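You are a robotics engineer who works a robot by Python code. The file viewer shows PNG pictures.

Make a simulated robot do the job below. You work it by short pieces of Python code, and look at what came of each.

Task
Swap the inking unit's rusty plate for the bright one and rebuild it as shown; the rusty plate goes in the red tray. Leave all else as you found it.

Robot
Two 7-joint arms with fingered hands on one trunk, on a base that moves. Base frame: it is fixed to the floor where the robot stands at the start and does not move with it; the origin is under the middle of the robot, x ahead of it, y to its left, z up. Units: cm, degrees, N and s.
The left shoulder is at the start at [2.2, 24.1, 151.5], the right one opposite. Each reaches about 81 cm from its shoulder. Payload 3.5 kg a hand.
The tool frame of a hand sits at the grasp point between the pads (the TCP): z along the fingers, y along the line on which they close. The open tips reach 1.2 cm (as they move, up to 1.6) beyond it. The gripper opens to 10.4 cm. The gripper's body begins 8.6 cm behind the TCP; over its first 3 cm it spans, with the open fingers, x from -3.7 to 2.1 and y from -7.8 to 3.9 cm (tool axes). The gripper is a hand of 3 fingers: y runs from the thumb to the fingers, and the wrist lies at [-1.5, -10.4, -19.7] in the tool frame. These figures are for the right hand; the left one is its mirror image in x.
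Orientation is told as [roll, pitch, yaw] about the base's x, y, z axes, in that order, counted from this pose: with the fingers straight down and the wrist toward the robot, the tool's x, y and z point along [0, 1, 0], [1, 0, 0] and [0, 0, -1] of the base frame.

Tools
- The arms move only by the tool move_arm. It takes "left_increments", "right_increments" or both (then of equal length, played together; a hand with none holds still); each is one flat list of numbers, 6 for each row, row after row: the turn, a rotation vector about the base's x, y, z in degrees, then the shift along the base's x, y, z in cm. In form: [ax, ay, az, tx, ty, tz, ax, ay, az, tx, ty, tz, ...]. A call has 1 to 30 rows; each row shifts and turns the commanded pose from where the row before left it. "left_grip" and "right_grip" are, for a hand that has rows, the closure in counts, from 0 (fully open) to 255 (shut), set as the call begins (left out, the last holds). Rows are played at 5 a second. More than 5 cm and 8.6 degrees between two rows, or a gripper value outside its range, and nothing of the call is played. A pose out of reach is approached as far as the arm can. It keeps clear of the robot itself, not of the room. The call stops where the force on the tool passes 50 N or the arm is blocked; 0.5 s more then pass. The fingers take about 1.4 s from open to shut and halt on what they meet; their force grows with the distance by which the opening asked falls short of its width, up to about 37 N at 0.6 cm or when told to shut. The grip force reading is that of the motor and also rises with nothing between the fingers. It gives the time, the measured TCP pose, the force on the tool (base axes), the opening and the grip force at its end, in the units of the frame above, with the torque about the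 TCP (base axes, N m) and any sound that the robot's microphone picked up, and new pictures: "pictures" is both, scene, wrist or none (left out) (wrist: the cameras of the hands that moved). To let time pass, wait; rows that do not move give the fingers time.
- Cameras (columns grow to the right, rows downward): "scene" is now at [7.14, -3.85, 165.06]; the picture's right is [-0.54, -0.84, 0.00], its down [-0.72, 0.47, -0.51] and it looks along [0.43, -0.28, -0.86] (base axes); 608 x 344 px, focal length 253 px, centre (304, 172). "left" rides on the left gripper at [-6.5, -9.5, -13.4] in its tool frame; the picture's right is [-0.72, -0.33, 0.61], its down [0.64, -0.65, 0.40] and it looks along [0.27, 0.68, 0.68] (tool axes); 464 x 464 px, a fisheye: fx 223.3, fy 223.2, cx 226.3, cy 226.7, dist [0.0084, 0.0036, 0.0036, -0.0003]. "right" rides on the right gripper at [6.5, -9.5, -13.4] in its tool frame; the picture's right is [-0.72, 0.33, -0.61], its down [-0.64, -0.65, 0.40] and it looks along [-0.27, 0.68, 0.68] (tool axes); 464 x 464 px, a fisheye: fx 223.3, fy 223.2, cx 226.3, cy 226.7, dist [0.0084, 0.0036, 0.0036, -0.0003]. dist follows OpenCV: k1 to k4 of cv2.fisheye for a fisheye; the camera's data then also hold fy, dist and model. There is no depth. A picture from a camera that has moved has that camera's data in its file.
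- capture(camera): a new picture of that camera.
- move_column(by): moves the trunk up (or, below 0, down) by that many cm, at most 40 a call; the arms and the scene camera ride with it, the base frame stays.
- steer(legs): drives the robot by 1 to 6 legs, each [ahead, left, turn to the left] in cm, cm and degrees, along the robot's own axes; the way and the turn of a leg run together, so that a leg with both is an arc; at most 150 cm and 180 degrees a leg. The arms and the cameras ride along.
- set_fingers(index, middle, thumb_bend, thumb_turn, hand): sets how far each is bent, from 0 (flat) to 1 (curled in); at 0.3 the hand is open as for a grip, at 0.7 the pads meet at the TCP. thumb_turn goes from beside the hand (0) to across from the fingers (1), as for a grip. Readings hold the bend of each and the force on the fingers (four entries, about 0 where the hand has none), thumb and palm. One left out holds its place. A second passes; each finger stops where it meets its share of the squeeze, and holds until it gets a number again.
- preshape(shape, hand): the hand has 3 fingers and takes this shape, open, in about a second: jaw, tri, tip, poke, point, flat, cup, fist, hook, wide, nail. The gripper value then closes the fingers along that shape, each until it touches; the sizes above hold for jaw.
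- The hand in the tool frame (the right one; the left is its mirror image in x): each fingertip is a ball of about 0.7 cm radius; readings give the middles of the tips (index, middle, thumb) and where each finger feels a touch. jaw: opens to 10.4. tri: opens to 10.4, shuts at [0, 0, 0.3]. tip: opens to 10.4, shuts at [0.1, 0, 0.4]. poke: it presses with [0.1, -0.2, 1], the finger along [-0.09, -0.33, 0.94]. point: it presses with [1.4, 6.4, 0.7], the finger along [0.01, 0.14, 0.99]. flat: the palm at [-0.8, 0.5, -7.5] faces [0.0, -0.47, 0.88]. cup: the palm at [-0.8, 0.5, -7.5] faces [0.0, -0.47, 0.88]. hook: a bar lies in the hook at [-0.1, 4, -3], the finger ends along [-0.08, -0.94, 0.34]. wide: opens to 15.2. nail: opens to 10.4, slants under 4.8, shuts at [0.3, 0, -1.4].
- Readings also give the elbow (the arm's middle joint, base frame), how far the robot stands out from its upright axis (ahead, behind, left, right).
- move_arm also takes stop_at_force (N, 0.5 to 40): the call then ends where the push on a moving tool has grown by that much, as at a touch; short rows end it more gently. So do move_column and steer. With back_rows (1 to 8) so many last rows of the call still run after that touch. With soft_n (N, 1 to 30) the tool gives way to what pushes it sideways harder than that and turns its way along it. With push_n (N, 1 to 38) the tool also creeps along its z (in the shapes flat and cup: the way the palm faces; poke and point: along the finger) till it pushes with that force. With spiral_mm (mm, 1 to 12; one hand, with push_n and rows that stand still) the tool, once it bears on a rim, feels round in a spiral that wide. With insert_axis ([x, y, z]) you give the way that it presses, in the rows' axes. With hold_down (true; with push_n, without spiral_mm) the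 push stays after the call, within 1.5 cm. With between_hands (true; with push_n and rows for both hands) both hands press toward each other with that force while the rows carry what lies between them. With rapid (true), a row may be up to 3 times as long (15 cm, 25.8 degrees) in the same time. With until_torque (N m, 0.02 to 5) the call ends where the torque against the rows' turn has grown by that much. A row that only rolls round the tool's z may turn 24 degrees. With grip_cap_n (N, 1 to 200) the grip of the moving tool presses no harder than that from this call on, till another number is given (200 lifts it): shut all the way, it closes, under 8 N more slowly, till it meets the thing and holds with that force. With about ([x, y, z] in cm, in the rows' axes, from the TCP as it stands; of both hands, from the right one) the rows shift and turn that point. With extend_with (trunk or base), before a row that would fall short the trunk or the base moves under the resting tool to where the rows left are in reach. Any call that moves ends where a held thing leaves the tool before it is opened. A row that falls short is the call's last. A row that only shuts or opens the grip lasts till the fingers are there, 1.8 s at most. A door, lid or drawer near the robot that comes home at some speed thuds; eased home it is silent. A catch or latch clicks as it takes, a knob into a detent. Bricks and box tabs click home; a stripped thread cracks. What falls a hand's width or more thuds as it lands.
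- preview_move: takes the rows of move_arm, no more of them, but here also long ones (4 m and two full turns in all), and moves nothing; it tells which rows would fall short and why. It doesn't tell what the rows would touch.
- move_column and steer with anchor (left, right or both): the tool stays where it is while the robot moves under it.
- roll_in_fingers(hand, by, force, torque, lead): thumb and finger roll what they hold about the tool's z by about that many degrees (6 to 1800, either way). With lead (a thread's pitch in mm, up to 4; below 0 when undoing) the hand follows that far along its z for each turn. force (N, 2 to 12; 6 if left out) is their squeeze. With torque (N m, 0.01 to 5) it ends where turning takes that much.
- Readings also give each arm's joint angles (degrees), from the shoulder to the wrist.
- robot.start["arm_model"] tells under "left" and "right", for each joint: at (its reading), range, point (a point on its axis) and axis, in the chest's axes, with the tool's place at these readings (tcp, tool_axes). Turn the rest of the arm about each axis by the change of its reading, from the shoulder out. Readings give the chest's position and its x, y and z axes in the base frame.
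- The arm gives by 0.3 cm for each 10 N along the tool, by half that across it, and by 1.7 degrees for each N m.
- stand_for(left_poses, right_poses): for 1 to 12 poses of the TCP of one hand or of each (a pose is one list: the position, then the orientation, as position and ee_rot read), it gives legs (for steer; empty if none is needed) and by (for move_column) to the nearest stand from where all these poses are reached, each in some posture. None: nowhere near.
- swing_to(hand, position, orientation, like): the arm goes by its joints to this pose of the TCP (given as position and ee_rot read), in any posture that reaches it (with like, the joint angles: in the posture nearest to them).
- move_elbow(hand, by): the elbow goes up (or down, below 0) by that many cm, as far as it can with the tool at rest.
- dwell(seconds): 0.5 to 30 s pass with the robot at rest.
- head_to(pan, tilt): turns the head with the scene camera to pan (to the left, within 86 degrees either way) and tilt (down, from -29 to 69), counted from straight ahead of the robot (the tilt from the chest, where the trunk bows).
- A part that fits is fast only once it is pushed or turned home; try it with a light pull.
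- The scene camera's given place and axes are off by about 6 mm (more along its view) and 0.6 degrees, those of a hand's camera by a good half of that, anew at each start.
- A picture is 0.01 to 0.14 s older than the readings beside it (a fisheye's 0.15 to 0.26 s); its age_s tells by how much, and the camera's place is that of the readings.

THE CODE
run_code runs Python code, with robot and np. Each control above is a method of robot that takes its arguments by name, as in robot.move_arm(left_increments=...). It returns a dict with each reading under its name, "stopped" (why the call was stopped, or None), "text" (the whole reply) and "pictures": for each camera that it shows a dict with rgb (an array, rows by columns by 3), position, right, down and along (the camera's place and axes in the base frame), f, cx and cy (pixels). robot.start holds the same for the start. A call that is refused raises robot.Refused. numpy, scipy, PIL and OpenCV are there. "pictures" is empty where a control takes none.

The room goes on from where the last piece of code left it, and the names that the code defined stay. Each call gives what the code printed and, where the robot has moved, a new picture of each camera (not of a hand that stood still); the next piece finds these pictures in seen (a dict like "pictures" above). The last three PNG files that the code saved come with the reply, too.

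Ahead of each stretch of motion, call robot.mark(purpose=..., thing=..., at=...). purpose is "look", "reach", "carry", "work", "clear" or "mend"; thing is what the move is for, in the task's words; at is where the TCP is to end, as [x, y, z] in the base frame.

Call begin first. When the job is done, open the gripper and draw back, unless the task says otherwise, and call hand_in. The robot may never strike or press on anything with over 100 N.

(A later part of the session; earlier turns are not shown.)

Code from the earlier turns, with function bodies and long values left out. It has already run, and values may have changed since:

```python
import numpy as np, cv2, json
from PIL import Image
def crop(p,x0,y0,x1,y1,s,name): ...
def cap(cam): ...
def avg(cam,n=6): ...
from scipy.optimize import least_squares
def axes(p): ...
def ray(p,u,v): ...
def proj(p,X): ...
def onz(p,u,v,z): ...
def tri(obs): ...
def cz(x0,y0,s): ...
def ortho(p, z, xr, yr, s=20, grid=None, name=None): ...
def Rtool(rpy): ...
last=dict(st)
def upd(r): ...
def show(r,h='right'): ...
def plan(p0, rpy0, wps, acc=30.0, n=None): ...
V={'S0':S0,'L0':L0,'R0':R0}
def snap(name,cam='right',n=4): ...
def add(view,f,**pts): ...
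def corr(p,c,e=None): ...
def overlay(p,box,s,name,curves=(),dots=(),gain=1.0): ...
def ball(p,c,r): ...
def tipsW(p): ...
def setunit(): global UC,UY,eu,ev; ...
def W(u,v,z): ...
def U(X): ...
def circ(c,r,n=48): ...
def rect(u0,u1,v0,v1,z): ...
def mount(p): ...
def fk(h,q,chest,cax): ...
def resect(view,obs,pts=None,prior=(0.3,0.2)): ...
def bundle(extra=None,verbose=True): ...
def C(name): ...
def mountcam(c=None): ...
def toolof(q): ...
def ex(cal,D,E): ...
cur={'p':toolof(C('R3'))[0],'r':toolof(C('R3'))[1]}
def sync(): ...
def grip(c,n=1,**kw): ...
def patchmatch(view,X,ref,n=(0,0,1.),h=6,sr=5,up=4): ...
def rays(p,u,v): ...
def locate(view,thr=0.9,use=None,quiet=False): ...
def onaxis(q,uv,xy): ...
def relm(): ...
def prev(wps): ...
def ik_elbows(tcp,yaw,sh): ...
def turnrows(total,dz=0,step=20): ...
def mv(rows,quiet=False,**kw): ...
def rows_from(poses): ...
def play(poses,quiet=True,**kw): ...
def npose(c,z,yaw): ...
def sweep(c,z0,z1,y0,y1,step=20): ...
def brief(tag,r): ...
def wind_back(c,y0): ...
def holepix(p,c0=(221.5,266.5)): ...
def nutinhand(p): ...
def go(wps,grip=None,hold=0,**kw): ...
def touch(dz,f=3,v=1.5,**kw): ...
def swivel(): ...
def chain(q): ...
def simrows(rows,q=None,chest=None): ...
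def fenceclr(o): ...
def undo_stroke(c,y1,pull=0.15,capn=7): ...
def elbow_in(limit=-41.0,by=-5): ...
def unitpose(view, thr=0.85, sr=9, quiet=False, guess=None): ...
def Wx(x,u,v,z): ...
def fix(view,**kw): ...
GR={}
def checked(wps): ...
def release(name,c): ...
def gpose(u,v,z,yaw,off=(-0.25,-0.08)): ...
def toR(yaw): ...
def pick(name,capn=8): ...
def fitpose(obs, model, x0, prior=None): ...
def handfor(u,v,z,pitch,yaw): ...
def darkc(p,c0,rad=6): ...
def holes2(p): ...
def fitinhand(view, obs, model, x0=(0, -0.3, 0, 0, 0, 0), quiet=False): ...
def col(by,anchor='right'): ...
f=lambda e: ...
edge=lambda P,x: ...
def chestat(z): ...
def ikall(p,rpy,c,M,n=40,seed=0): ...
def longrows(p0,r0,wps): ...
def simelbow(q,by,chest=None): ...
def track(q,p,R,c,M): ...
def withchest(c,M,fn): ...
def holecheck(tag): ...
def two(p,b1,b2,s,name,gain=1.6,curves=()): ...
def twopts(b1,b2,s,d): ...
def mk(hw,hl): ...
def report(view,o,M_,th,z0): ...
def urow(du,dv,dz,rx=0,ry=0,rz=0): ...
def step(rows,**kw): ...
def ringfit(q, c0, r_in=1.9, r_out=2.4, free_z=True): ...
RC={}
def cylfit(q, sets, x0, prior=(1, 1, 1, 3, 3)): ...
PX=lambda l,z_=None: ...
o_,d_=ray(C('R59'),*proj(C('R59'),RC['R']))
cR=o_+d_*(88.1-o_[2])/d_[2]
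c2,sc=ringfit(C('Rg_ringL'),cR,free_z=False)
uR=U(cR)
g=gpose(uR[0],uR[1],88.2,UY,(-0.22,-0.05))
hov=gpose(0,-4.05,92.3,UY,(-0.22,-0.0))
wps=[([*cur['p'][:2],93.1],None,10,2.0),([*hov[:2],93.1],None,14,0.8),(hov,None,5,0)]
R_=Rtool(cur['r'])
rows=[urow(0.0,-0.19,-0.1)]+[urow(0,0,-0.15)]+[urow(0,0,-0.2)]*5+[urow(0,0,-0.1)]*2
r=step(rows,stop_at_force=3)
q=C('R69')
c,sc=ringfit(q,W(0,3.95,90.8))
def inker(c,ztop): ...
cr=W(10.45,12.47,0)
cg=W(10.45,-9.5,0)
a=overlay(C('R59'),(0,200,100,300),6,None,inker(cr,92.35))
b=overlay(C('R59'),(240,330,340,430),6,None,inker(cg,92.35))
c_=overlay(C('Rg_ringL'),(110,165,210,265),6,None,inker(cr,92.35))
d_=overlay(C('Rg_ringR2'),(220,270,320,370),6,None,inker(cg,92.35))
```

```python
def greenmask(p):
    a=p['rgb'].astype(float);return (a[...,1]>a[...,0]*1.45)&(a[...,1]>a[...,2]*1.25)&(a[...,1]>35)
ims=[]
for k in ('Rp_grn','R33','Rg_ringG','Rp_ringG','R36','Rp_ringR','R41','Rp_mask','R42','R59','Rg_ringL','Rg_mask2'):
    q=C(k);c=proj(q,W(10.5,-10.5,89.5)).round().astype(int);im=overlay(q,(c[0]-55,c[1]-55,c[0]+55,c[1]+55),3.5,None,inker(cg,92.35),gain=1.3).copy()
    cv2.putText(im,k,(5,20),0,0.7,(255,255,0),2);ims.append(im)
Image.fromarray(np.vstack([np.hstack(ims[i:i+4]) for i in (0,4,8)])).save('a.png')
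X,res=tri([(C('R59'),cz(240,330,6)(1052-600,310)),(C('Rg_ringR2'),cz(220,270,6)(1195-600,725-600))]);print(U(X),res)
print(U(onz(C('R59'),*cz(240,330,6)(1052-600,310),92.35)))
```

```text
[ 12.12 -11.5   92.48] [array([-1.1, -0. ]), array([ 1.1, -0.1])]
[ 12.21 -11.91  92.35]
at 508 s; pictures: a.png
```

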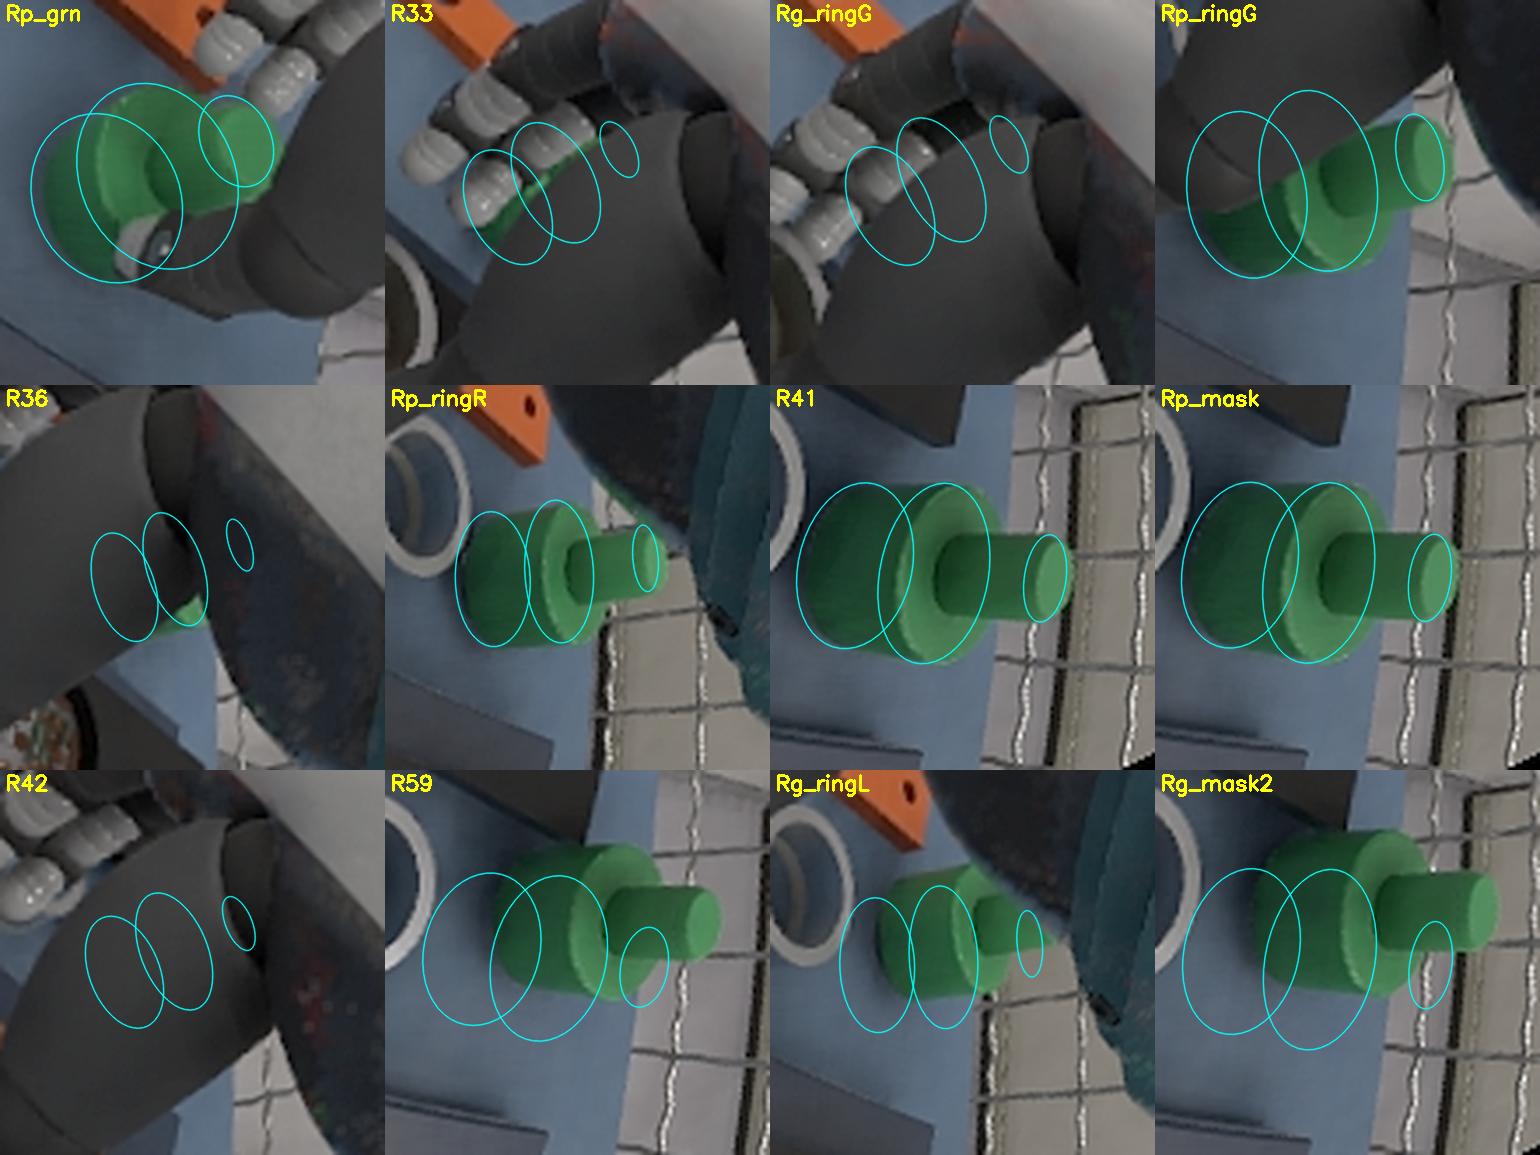

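```python
Xr,res=tri([(C('R59'),cz(0,200,6)(243,175)),(C('Rg_ringL'),cz(110,165,6)(423,750-600))]);print(U(Xr),res)
ur=U(Xr);g=gpose(ur[0],ur[1],91.05,UY,(-0.22,-0.2));print(U(g))
robot.mark(purpose='reach',thing='red inker',at=[float(c) for c in g])
wps=[([*cur['p'][:2],94.6],None,10,2.0),([*g[:2],94.6],[0,0,UY],18,1.2),([*g[:2],92.2],None,9,0),(g,None,4,0)]
rows=plan(cur['p'],cur['r'],checked(wps))
r=mv(rows[:3],quiet=True);r=mv(np.vstack([rows[3:],np.zeros((1,6))]),quiet=True,right_grip=144);brief('at red',r);cur['p']=g.copy();cur['r']=np.array([0,0,UY])
assert r['stopped'] is None and abs(r['right_contact_force'][2])<3
r=pick('red2',10)
Image.fromarray(np.hstack([overlay(C(k),(150,220,260,330),6,None,gain=1.4) for k in ('Rg_red','Rg_red2')])).save('b.png')
```

```text
[10.38 12.51 92.32] [array([-0.2, -0.7]), array([0.1, 0.6])]
[10.58 12.73 91.05]
fence clearance 8.9 every row is in reach
at red t 512.2 pos [68.24, -17.81, 90.89] rot [0.1, -0.1, -16.5] F [0.7, -0.5, 1.0] M [-0.01, 0.03, 0.0] open 4.46 ff [0.1, 0.1, 0.1, 0.1, 0.1, 0.1] touch None elbow [31.78, -25.79, 110.21] j6 -67.8 out 37.0 []
grip red2 t 514.2 pos [68.21, -17.83, 90.86] rot [0.1, 0.0, -16.5] F [0.1, 0.07, -0.07] M [-0.01, -0.02, 0.02] open 1.32 ff [2.8, 1.9, 0.0, 0.0, 4.5, 0.0] touch [[0.46, 0.6, 0.38], [-0.78, 0.46, 0.36], [-0.01, -1.41, 0.3]] elbow [31.78, -25.79, 110.21] j6 -67.8 out 37.1 []
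   tips [[0.57, 1.04, 0.33], [-1.11, 0.85, 0.43], [-0.03, -1.96, 0.27]]
at 514 s; pictures: scene, right, b.png
```

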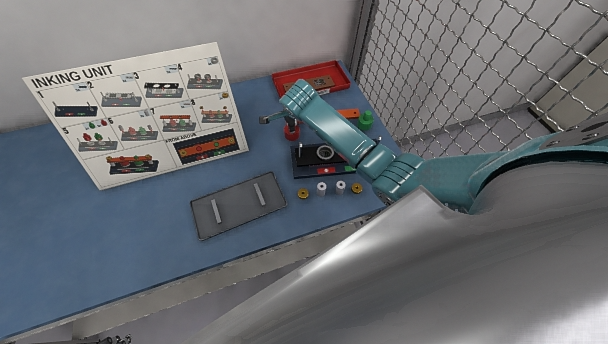

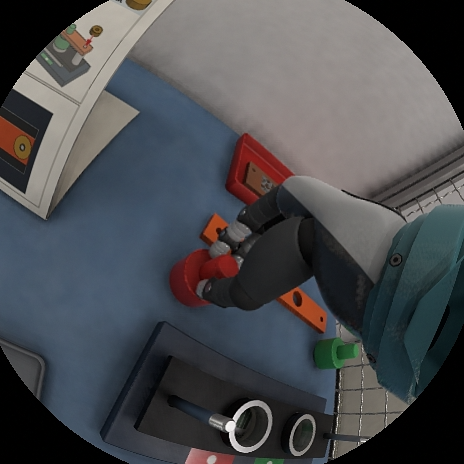

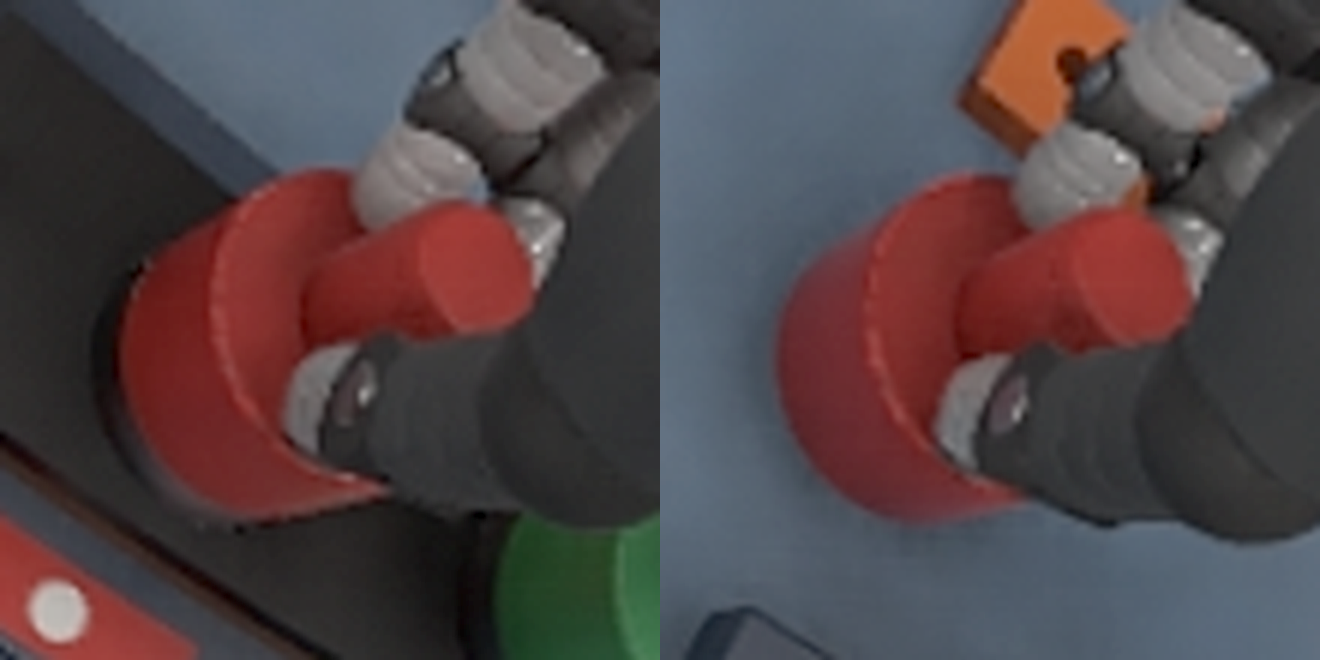

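```python
hov=gpose(0,3.9,95.9,UY,(-0.2,-0.28))
robot.mark(purpose='carry',thing='red inker',at=[float(hov[0]),float(hov[1]),95.0])
wps=[([*cur['p'][:2],97.0],None,12,3.0),([*hov[:2],97.0],None,14,1.0),(hov,None,5,0)]
r=go(checked(wps),hold=2)
p=snap('R71');fix('R71',thr=0.8);q=C('R71')
a=overlay(q,(150,220,260,330),6,None,[circ(W(0,3.9,90.78),2.4)],gain=1.4);b=overlay(C('Rg_red'),(150,220,260,330),6,None,[circ(W(0,3.9,90.78),2.4)],gain=1.4)
Image.fromarray(np.hstack([b,a])).save('b.png')
def redmask(p):
    a=p['rgb'].astype(float);return np.clip(((a[...,0]-a[...,1])/(a[...,0]+a[...,1]+10)-0.12)/0.25,0,1)
def shiftof(m0,m1,box):
    x0,y0,x1,y1=box;from scipy.ndimage import shift as sh_
    f=lambda d:(sh_(m1,(-d[1],-d[0]),order=1)[y0:y1,x0:x1]-m0[y0:y1,x0:x1]).ravel()
    return least_squares(f,[0.3,0.3],diff_step=0.1).x
for bx in ((165,245,196,308),(215,248,240,268)): print(bx,shiftof(redmask(V['Rg_red']),redmask(V['R71']),bx))
```

```text
fence clearance 13.9 every row is in reach
go(12 rows) t 516.7 pos [55.8, -22.96, 95.81] rot [-0.2, -0.1, -16.5] F [0.35, 0.09, -1.32] M [0.03, 0.01, 0.02] open 1.11 ff [6.6, 3.6, 0.0, 0.0, 9.4, 0.1] touch [[0.41, 0.57, 0.45], [-0.78, 0.47, 0.37], [-0.09, -1.45, 0.32]] elbow [20.85, -33.36, 108.93] j6 -81.7 out 42.6 []
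   reading-cmd [ 0.04  0.17 -0.09] [-0.2  -0.1  -0.19] U(reading) [ 0.27  4.27 95.81] stopped None []
R71 n 15 (labels 10) rms 0.36 U [ 0.38  4.06 95.76] rpy [ -0.18  -0.03 -16.44] | minus reading [ 0.04 -0.23 -0.05] [0.02 0.07 0.06] | minus cmd [ 0.09 -0.06 -0.14]
(165, 245, 196, 308) [0.63 1.18]
(215, 248, 240, 268) [ 0.19 -0.65]
at 517 s; pictures: scene, right, b.png
```

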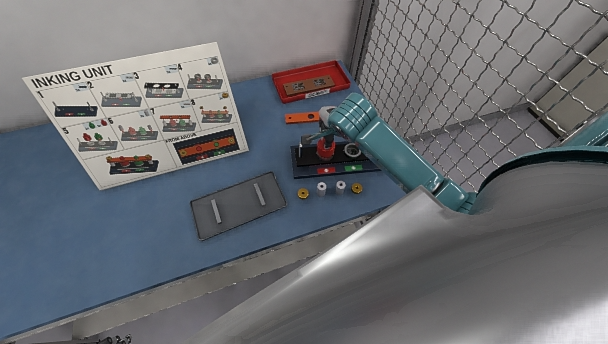

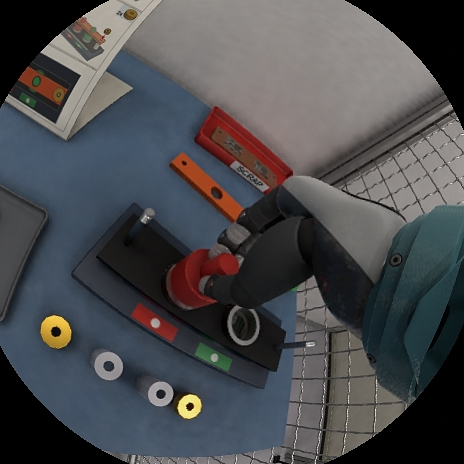

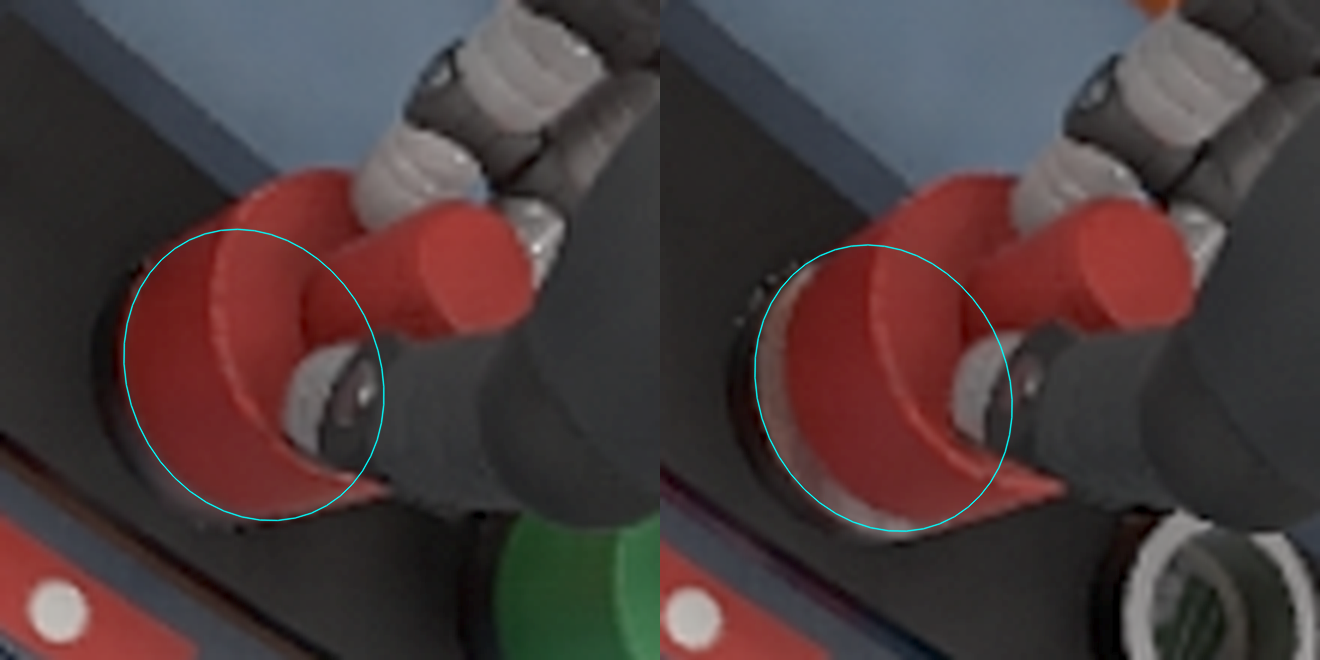

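```python
m=mountcam()
def toolshift(P,dpx,dz=0):
    P=np.array(P,float);J=np.stack([(proj(m,P+e*0.01)-proj(m,P))/0.01 for e in np.eye(3)],1)
    return np.linalg.solve(J[:,:2],np.array(dpx)-J[:,2]*dz)
for dz in (0,-0.1): print(dz,toolshift([-0.2,-0.2,4.0],[0.63,1.18],dz),toolshift([-0.2,-0.2,-1.3],[0.19,-0.65],dz))
ds=toolshift([-0.2,-0.2,4.0],[0.63,1.18],-0.05);off=np.array([-0.2,-0.21])+ds
c=cur['p']+Rtool(cur['r'])@[off[0],off[1],4.5];d=np.array([0,3.9])-U(c)[:2];print(off,U(c),d)
assert np.abs(d).max()<0.4
rows=[urow(d[0],d[1],-0.05)]+[urow(0,0,-0.12)]+[urow(0,0,-0.16)]*4+[urow(0,0,-0.1)]*2
r=step(rows,stop_at_force=3)
p=snap('R72');fix('R72',thr=0.8);q=C('R72')
a=overlay(q,(150,220,260,330),6,None,gain=1.4);b=overlay(C('Rg_red'),(150,220,260,330),6,None,gain=1.4)
Image.fromarray(np.hstack([b,a])).save('b.png')
```

```text
0 [-0.11 -0.06] [0.01 0.06]
-0.1 [-0.07 -0.12] [ 0.06 -0.02]
[-0.29 -0.3 ] [ 0.08  3.76 91.26] [-0.08  0.14]
step t 518.9 pos [55.96, -22.93, 95.03] rot [-0.2, -0.2, -16.5] F [-0.2, 0.0, 0.7] M [0.05, -0.01, -0.01] open 1.12 ff [6.9, 3.8, 0.1, 0.1, 9.8, 0.0] touch [[0.42, 0.59, 0.38], [-0.88, 0.54, 0.34], [-0.14, -1.41, 0.29]] elbow [20.66, -33.02, 108.93] j6 -80.3 out 42.4 []
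   stopped stopped in row 8 (right hand): the force on the tool changed by as much as was asked; the commanded pose now lies on the row's line, as far along as the tool got [('stopped in row 8 (right hand)', "the force on the tool changed by as much as was asked; the commanded pose now lies on the row's line, as far along as the tool got")]
R72 n 14 (labels 10) rms 0.37 U [ 0.36  4.18 95.05] rpy [ -0.21  -0.11 -16.46] | minus reading [-0.1  -0.14  0.02] [-0.01  0.09  0.04] | minus cmd [-0.1  -0.14  0.02]
at 519 s; pictures: scene, right, b.png
```

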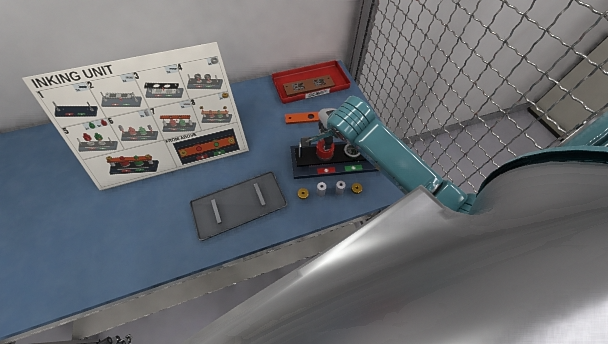

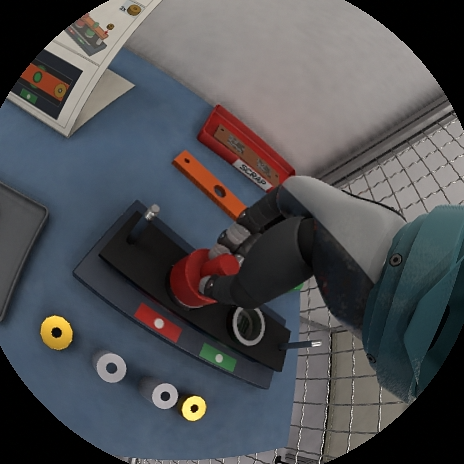

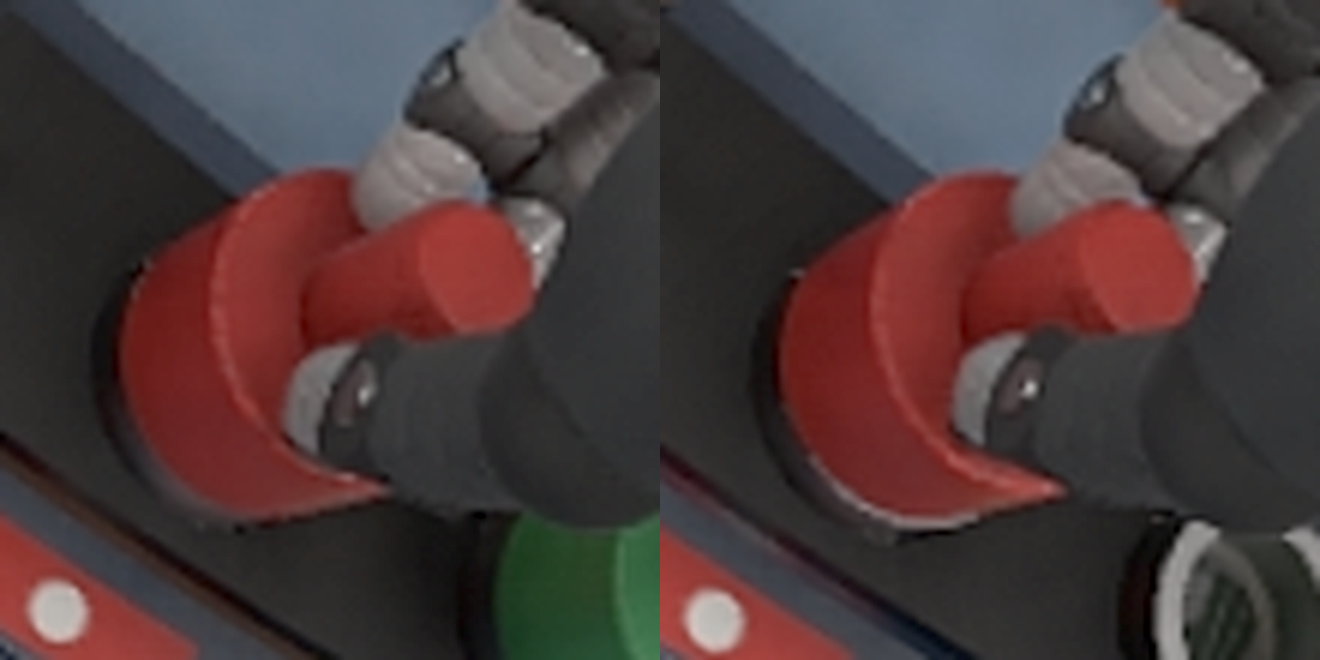

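```python
robot.mark(purpose='clear',thing='red inker',at=[float(c) for c in cur['p']])
release('red2',144)
p=snap('R73');fix('R73',thr=0.8);q=C('R73')
locate('R28',thr=0.8)
a=overlay(q,(150,220,260,330),6,None,inker(W(0,3.92,0),96.4),gain=1.4);b=overlay(C('R28'),(150,220,260,330),6,None,inker(W(0,3.92,0),96.4),gain=1.4)
Image.fromarray(np.hstack([b,a])).save('b.png')
# green inker from the newest views
a=overlay(C('Rg_red2'),(300,320,370,390),9,None,inker(W(12.15,-11.7,0),92.35),gain=1.4);b=overlay(C('Rg_mask2'),(255,345,335,415),9,None,inker(W(12.15,-11.7,0),92.35),gain=1.4)
Image.fromarray(np.hstack([a,b])).save('a.png')
```

```text
released red2 4.38 [-0.25, -0.22, 0.24] []
R73 n 14 (labels 10) rms 0.35 U [ 0.37  4.17 95.03] rpy [ -0.22  -0.09 -16.45] | minus reading [-0.12 -0.15  0.01] [-0.02  0.01  0.05] | minus cmd [ 0.   -0.01 -0.02]
R28 n 14 (labels 10) rms 0.46 U [ 0.19  4.16 95.09] rpy [  0.08   0.2  -16.27] | minus reading [-0.07 -0.07  0.  ] [-0.12  0.1   0.03] | minus cmd [-0.17  0.04  0.06]
at 521 s; pictures: scene, right, b.png, a.png
```

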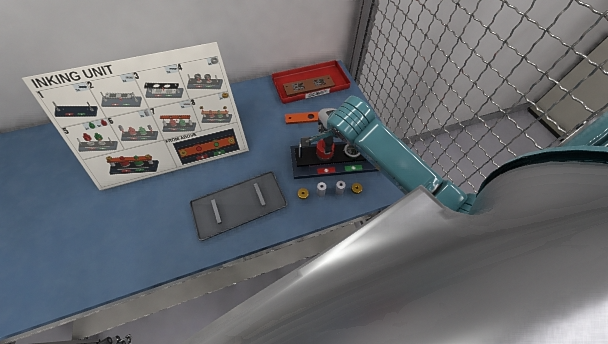

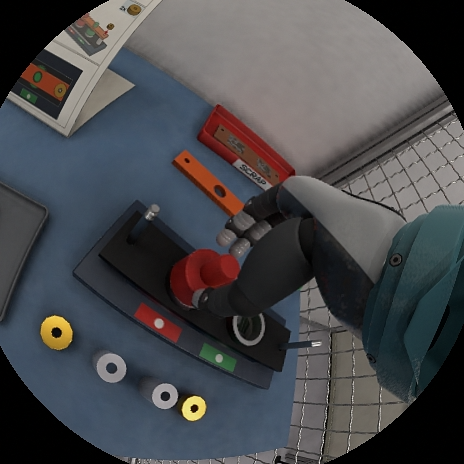

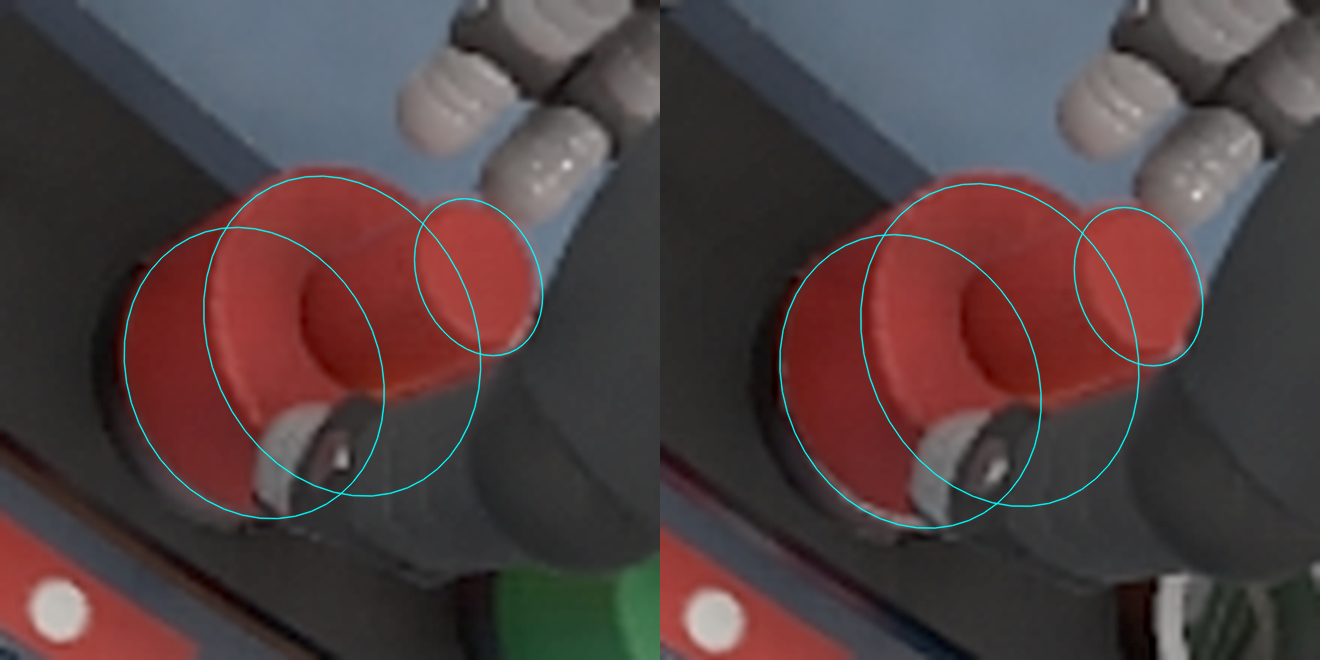

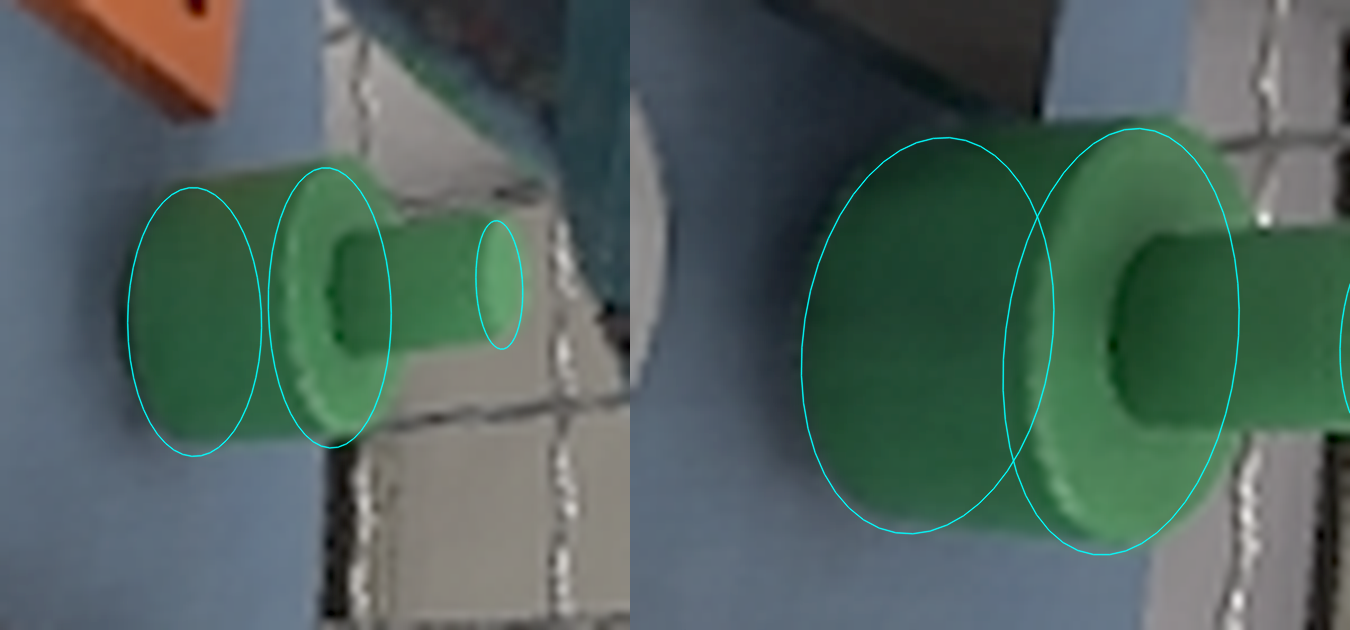

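```python
g=gpose(12.25,-11.75,91.05,UY,(-0.22,-0.28))
robot.mark(purpose='reach',thing='green inker',at=[float(c) for c in g])
wps=[([*cur['p'][:2],98.6],None,10,1.3),(gpose(9,-8,96,UY),[0,0,UY],18,3),([*g[:2],94.2],None,12,1.0),([*g[:2],92.2],None,8,0),(g,None,4,0)]
r=go(checked(wps),hold=2)
p=snap('R74');locate('R74',thr=0.8);q=C('R74')
c=np.array(last['right_position'])+Rtool(last['right_ee_rot'])@[-0.22,-0.28,0]
a=overlay(q,(150,220,260,330),7,'a.png',inker(c,92.35),gain=1.4)
```

```text
fence clearance 7.6 every row is in reach
go(16 rows) t 523.8 pos [63.05, -41.69, 91.19] rot [0.3, 0.1, -16.5] F [-0.11, -0.5, 0.18] M [-0.01, 0.03, 0.03] open 4.38 ff [0.0, 0.0, 0.0, 0.1, 0.0, 0.0] touch None elbow [24.5, -38.57, 112.88] j6 -55.6 out 56.4 []
   reading-cmd [-0.07 -0.12  0.14] [ 0.3   0.1  -0.19] U(reading) [ 12.49 -11.67  91.19] stopped None []
R74 too few landmarks []
at 524 s; pictures: scene, right, a.png
```

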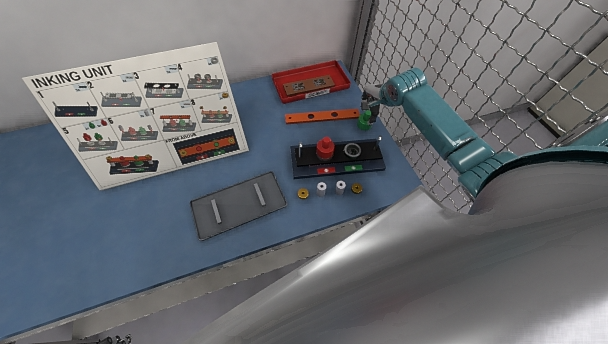

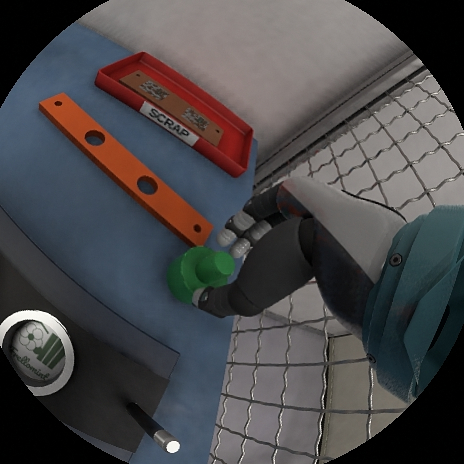

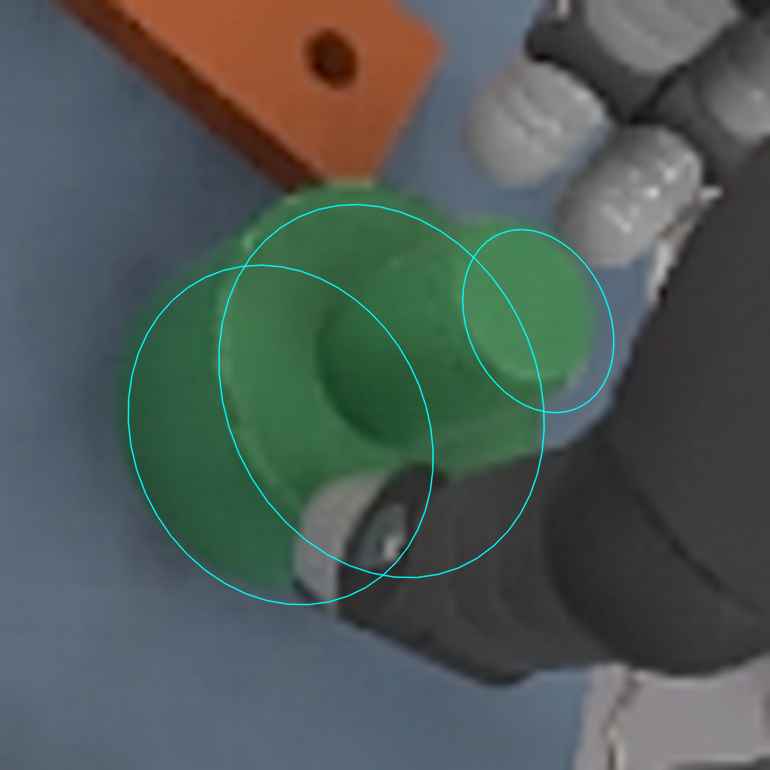

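```python
ds=toolshift([-0.2,-0.28,-1.2],[-1.4,-2.8]);print(ds)
r=step([urow(ds[1],ds[0],-0.1)])
r=pick('grn2',10)
if r['right_finger forces'][4]<4: r=mv(np.zeros((2,6)),quiet=True)
assert 0.9<r['right_opening']<1.9
hov=gpose(0,-4.05,95.95,UY,(-0.28,-0.3))
robot.mark(purpose='carry',thing='green inker',at=[float(hov[0]),float(hov[1]),95.0])
wps=[([*cur['p'][:2],97.0],None,12,3.0),([*hov[:2],97.0],None,14,1.0),(hov,None,5,0)]
r=go(checked(wps),hold=2)
p=snap('R75');fix('R75',thr=0.8);q=C('R75')
a=overlay(q,(150,220,260,330),6,None,[circ(W(0,-4.05,90.78),2.4)],gain=1.4);b=overlay(C('R71'),(150,220,260,330),6,None,[circ(W(0,3.9,90.78),2.4)],gain=1.4)
Image.fromarray(np.hstack([b,a])).save('b.png')
def gmask(p):
    a=p['rgb'].astype(float);return np.clip(((a[...,1]-(a[...,0]+a[...,2])/2)/(a[...,0]+a[...,1]+10)-0.05)/0.14,0,1)
for bx in ((165,245,196,308),(215,248,240,268)): print(bx,shiftof(gmask(V['Rg_grn']),gmask(V['R75']),bx),shiftof(redmask(V['R71']),gmask(V['R75']),bx))
c,sc=ringfit(C('R73'),W(0,-4.05,90.78),free_z=False);print('right ring',U(c),sc)
```

```text
[0.21 0.12]
step t 524.5 pos [63.24, -41.5, 91.08] rot [0.3, 0.1, -16.5] F [0.1, 0.0, 0.2] M [0.01, -0.01, -0.01] open 4.38 ff [0.0, 0.0, 0.0, 0.0, 0.2, 0.0] touch None elbow [24.88, -38.25, 112.89] j6 -55.6 out 56.3 []
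   stopped None []
grip grn2 t 526.3 pos [63.24, -41.49, 91.12] rot [0.3, 0.1, -16.5] F [-0.06, -0.1, 0.1] M [0.0, -0.01, -0.01] open 1.05 ff [4.5, 1.4, 0.0, 0.1, 6.4, 0.0] touch [[0.4, 0.55, 0.58], [-0.74, 0.43, 0.48], [0.0, -1.46, 0.28]] elbow [24.88, -38.25, 112.89] j6 -55.6 out 55.6 []
   tips [[0.6, 0.96, 0.54], [-1.1, 0.83, 0.41], [0.03, -2.02, 0.34]]
fence clearance 7.2 every row is in reach
go(12 rows) t 529.0 pos [53.57, -30.64, 95.93] rot [0.3, 0.1, -16.5] F [0.1, -0.12, -1.21] M [-0.01, -0.01, 0.05] open 1.08 ff [8.8, 3.5, 0.0, 0.0, 10.7, 0.1] touch [[0.32, 0.64, 0.38], [-0.77, 0.24, 0.42], [-0.06, -1.5, 0.3]] elbow [16.49, -37.31, 110.8] j6 -74.8 out 46.1 []
   reading-cmd [ 0.    0.04 -0.02] [ 0.3   0.1  -0.19] U(reading) [ 0.29 -3.73 95.93] stopped None []
R75 n 11 (labels 10) rms 0.43 U [ 0.13 -3.72 95.96] rpy [  0.32   0.03 -16.42] | minus reading [-0.15  0.05  0.03] [ 0.02 -0.07  0.08] | minus cmd [-0.14  0.1   0.01]
(165, 245, 196, 308) [-2.46  0.4 ] [-1.8   0.43]
(215, 248, 240, 268) [-2.66 -0.29] [-1.45  0.72]
right ring [-0.07 -4.2  90.78] 71.83776444142529
at 529 s; pictures: scene, right, b.png
```

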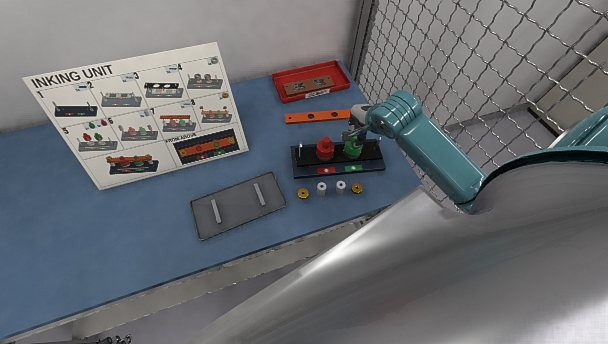

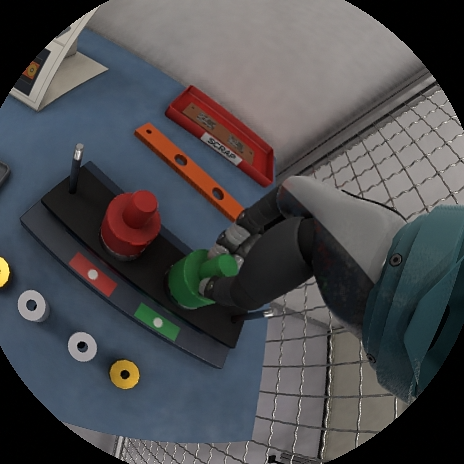

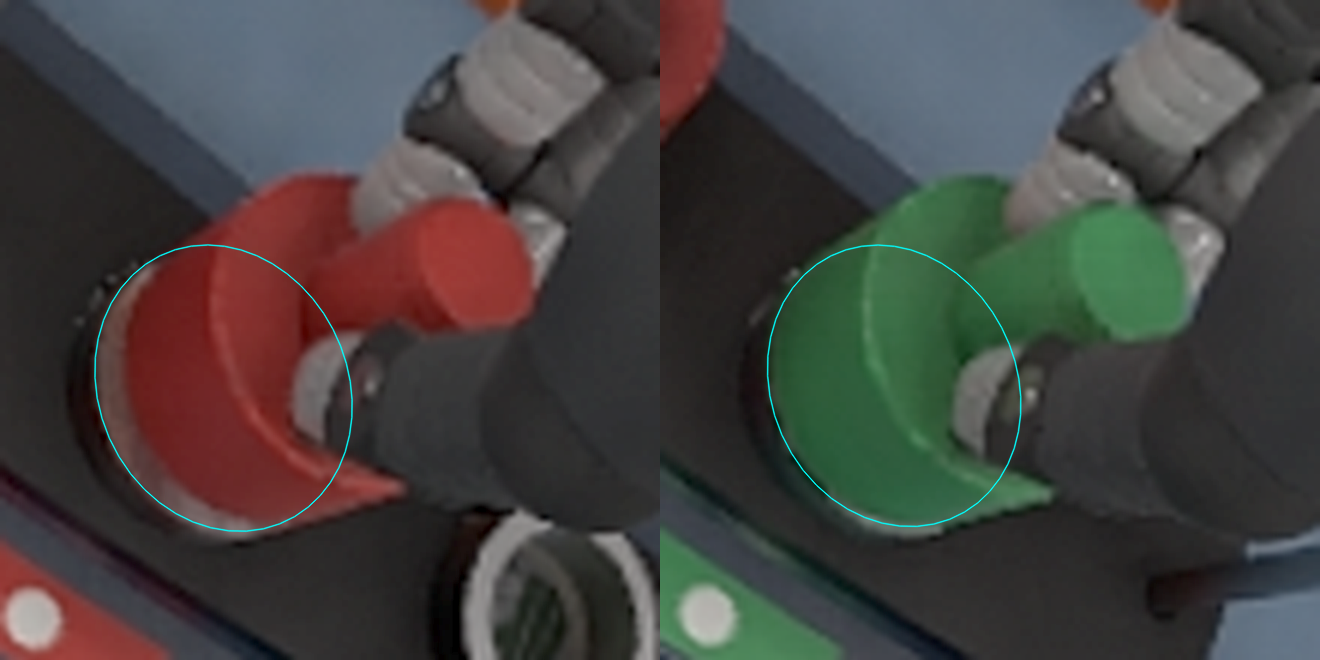

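```python
cs=[]
for k in ('R71','R72','R70'):
    c,sc=ringfit(C(k),W(0,-4.1,90.76),free_z=False);print(k,U(c),sc);cs.append(U(c))
ctr=np.mean(cs,0)[:2]
ds=toolshift([-0.2,-0.2,4.0],[-1.8,0.43],0.12);off=np.array([-0.29,-0.30])+ds
c=cur['p']+Rtool(cur['r'])@[off[0],off[1],4.5];d=ctr-U(c)[:2];print(off,U(c),d)
assert np.abs(d).max()<0.45
rows=[urow(d[0],d[1],-0.05)]+[urow(0,0,-0.12)]+[urow(0,0,-0.16)]*4+[urow(0,0,-0.1)]*2
r=step(rows,stop_at_force=3)
p=snap('R76');fix('R76',thr=0.8);q=C('R76')
a=overlay(q,(150,220,260,330),6,None,inker(W(*ctr,0),96.4)[::2],gain=1.4);b=overlay(C('Rg_grn'),(150,220,260,330),6,None,inker(W(0,-4.0,0),96.4)[::2],gain=1.4)
Image.fromarray(np.hstack([b,a])).save('b.png')
```

```text
R71 [-0.07 -4.19 90.76] 86.4538461334981
R72 [-0.06 -4.22 90.76] 87.39871107704036
R70 [ 0.   -4.17 90.76] 54.22323434022839
[-0.19 -0.39] [-0.26 -3.89 91.46] [ 0.22 -0.31]
step t 531.5 pos [53.64, -30.94, 95.17] rot [0.3, 0.1, -16.5] F [0.0, 0.0, 0.7] M [-0.01, 0.03, -0.02] open 0.99 ff [8.8, 2.8, 0.0, 0.0, 10.6, 0.0] touch [[0.36, 0.52, 0.46], [-0.83, 0.27, 0.45], [0.07, -1.46, 0.23]] elbow [16.7, -37.01, 110.59] j6 -73.1 out 45.9 []
   stopped stopped in row 8 (right hand): the force on the tool changed by as much as was asked; the commanded pose now lies on the row's line, as far along as the tool got [('stopped in row 8 (right hand)', "the force on the tool changed by as much as was asked; the commanded pose now lies on the row's line, as far along as the tool got")]
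R76 n 10 (labels 10) rms 0.51 U [ 0.39 -4.01 95.11] rpy [  0.36   0.16 -16.43] | minus reading [-0.06 -0.   -0.06] [0.06 0.06 0.07] | minus cmd [-0.06 -0.   -0.06]
at 532 s; pictures: scene, right, b.png
```

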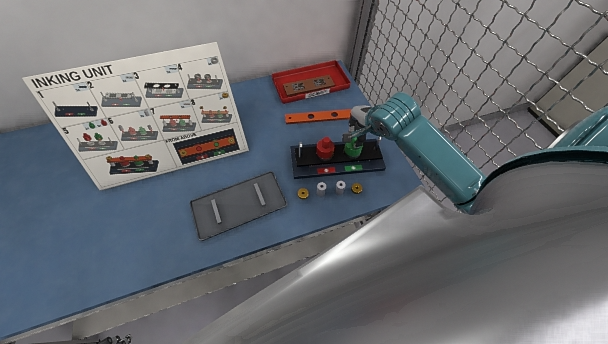

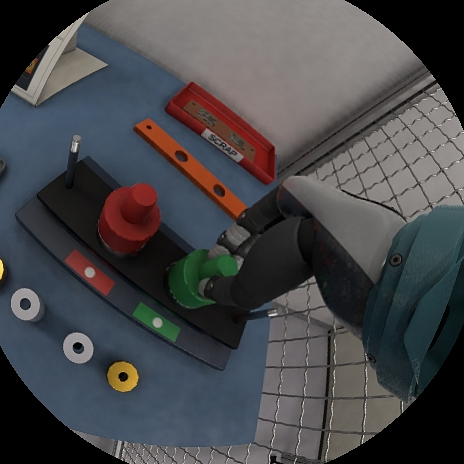

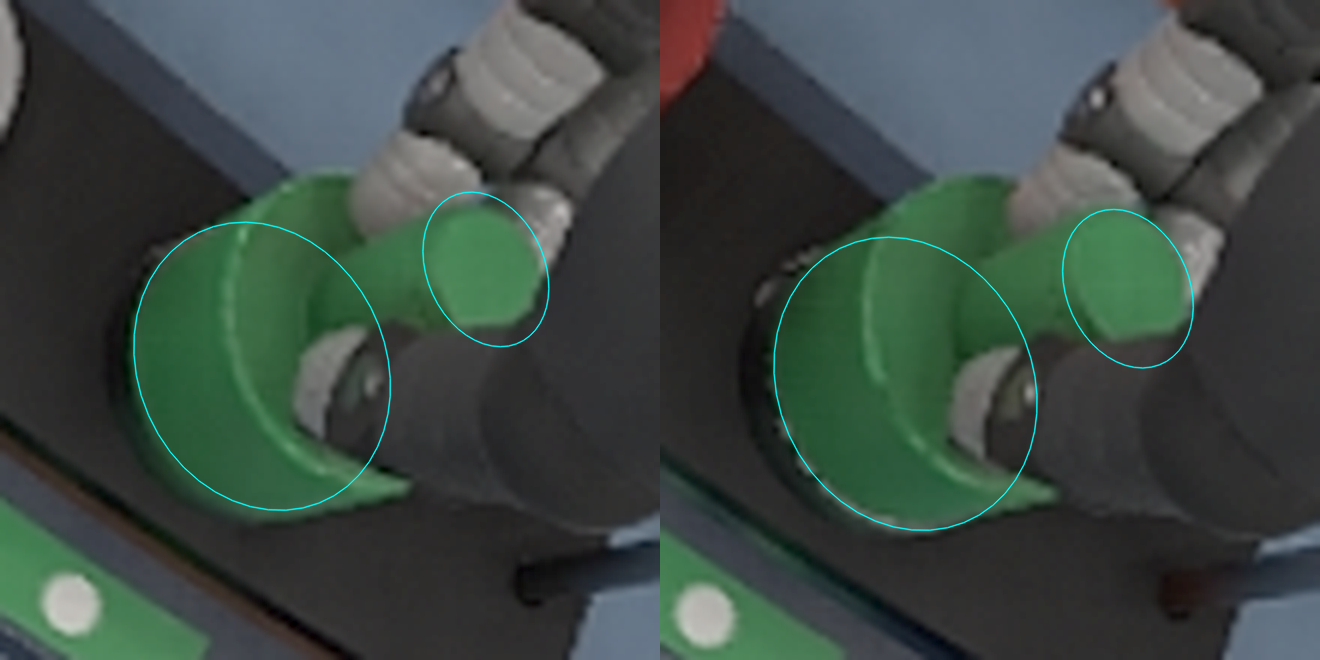

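```python
robot.mark(purpose='clear',thing='green inker',at=[float(c) for c in cur['p']])
release('grn2',140)
p=snap('R77');fix('R77',thr=0.8)
SP={}
for n,c0 in (('spL',W(-10.6,6.6,90.3)),('spR',W(-10.6,1.45,90.3))):
    obs=[]
    for k in ('R64','R67','R70','R73','R77','R60'):
        q=C(k);c,sc=ringfit(q,c0,r_in=0.47,r_out=1.22,free_z=False)
        if sc>50: obs.append((q,proj(q,c)))
        print(n,k,U(c),round(sc))
    X,res=tri(obs);print(n,U(X),res);SP[n]=X
Image.fromarray(np.hstack([overlay(C(k),(165,225,255,325),6,None,gain=1.3) for k in ('Rg_spL','R25','Rg_spR')])).save('b.png')
overlay(C('R73'),(30,300,220,430),7,'a.png',[circ(SP[n],rr) for n in SP for rr in (0.47,1.22)])
for k in ('spL','spR'): print(GR[k]['r']['right_fingertips'],GR[k]['r']['right_touch'],GR[k]['r']['right_ee_rot'],U(GR[k]['r']['right_position']))
```

```text
released grn2 4.62 [-0.11, -0.14, 0.34] []
R77 n 10 (labels 10) rms 0.52 U [ 0.4  -4.01 95.07] rpy [  0.36   0.16 -16.42] | minus reading [-0.06 -0.01 -0.06] [0.06 0.06 0.08] | minus cmd [ 0.   -0.   -0.04]
spL R64 [-10.39   6.35  90.3 ] 120
spL R67 [-10.39   6.4   90.3 ] 118
spL R70 [-10.42   6.3   90.3 ] 120
spL R73 [-10.39   6.39  90.3 ] 120
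spL R77 [-10.4    6.32  90.3 ] 120
spL R60 [-10.4    6.37  90.3 ] 120
spL [-10.41   6.35  90.13] [array([-0.1,  0.1]), array([-0.1,  0.1]), array([ 0.1, -0.3]), array([-0.1,  0.1]), array([ 0.1, -0. ]), array([0.1, 0.1])]
spR R64 [-10.47   1.26  90.3 ] 120
spR R67 [-10.47   1.31  90.3 ] 120
spR R70 [-10.49   1.19  90.3 ] 120
spR R73 [-10.47   1.29  90.3 ] 120
spR R77 [-10.48   1.2   90.3 ] 120
spR R60 [-10.47   1.23  90.3 ] 120
spR [-10.48   1.18  90.1 ] [array([-0.1, -0. ]), array([-0. ,  0.1]), array([ 0. , -0.3]), array([0. , 0.1]), array([ 0.1, -0. ]), array([-0. ,  0.1])]
[[0.6, 1.3, 0.49], [-1.13, 1.41, 0.43], [-0.01, -1.74, 0.33]] [[0.38, 0.76, 0.53], [-0.86, 0.86, 0.42], [-0.24, -1.18, 0.28]] [0.3, 0.1, -16.2] [ 0.07 11.33 92.98]
[[0.62, 1.2, 0.4], [-1.16, 1.36, 0.37], [0.06, -2.01, 0.31]] [[0.2, 0.86, 0.4], [-0.75, 0.95, 0.35], [-0.02, -1.28, 0.26]] [-0.3, -0.2, -45.3] [  0.17 -10.73  92.73]
at 533 s; pictures: scene, right, b.png, a.png
```

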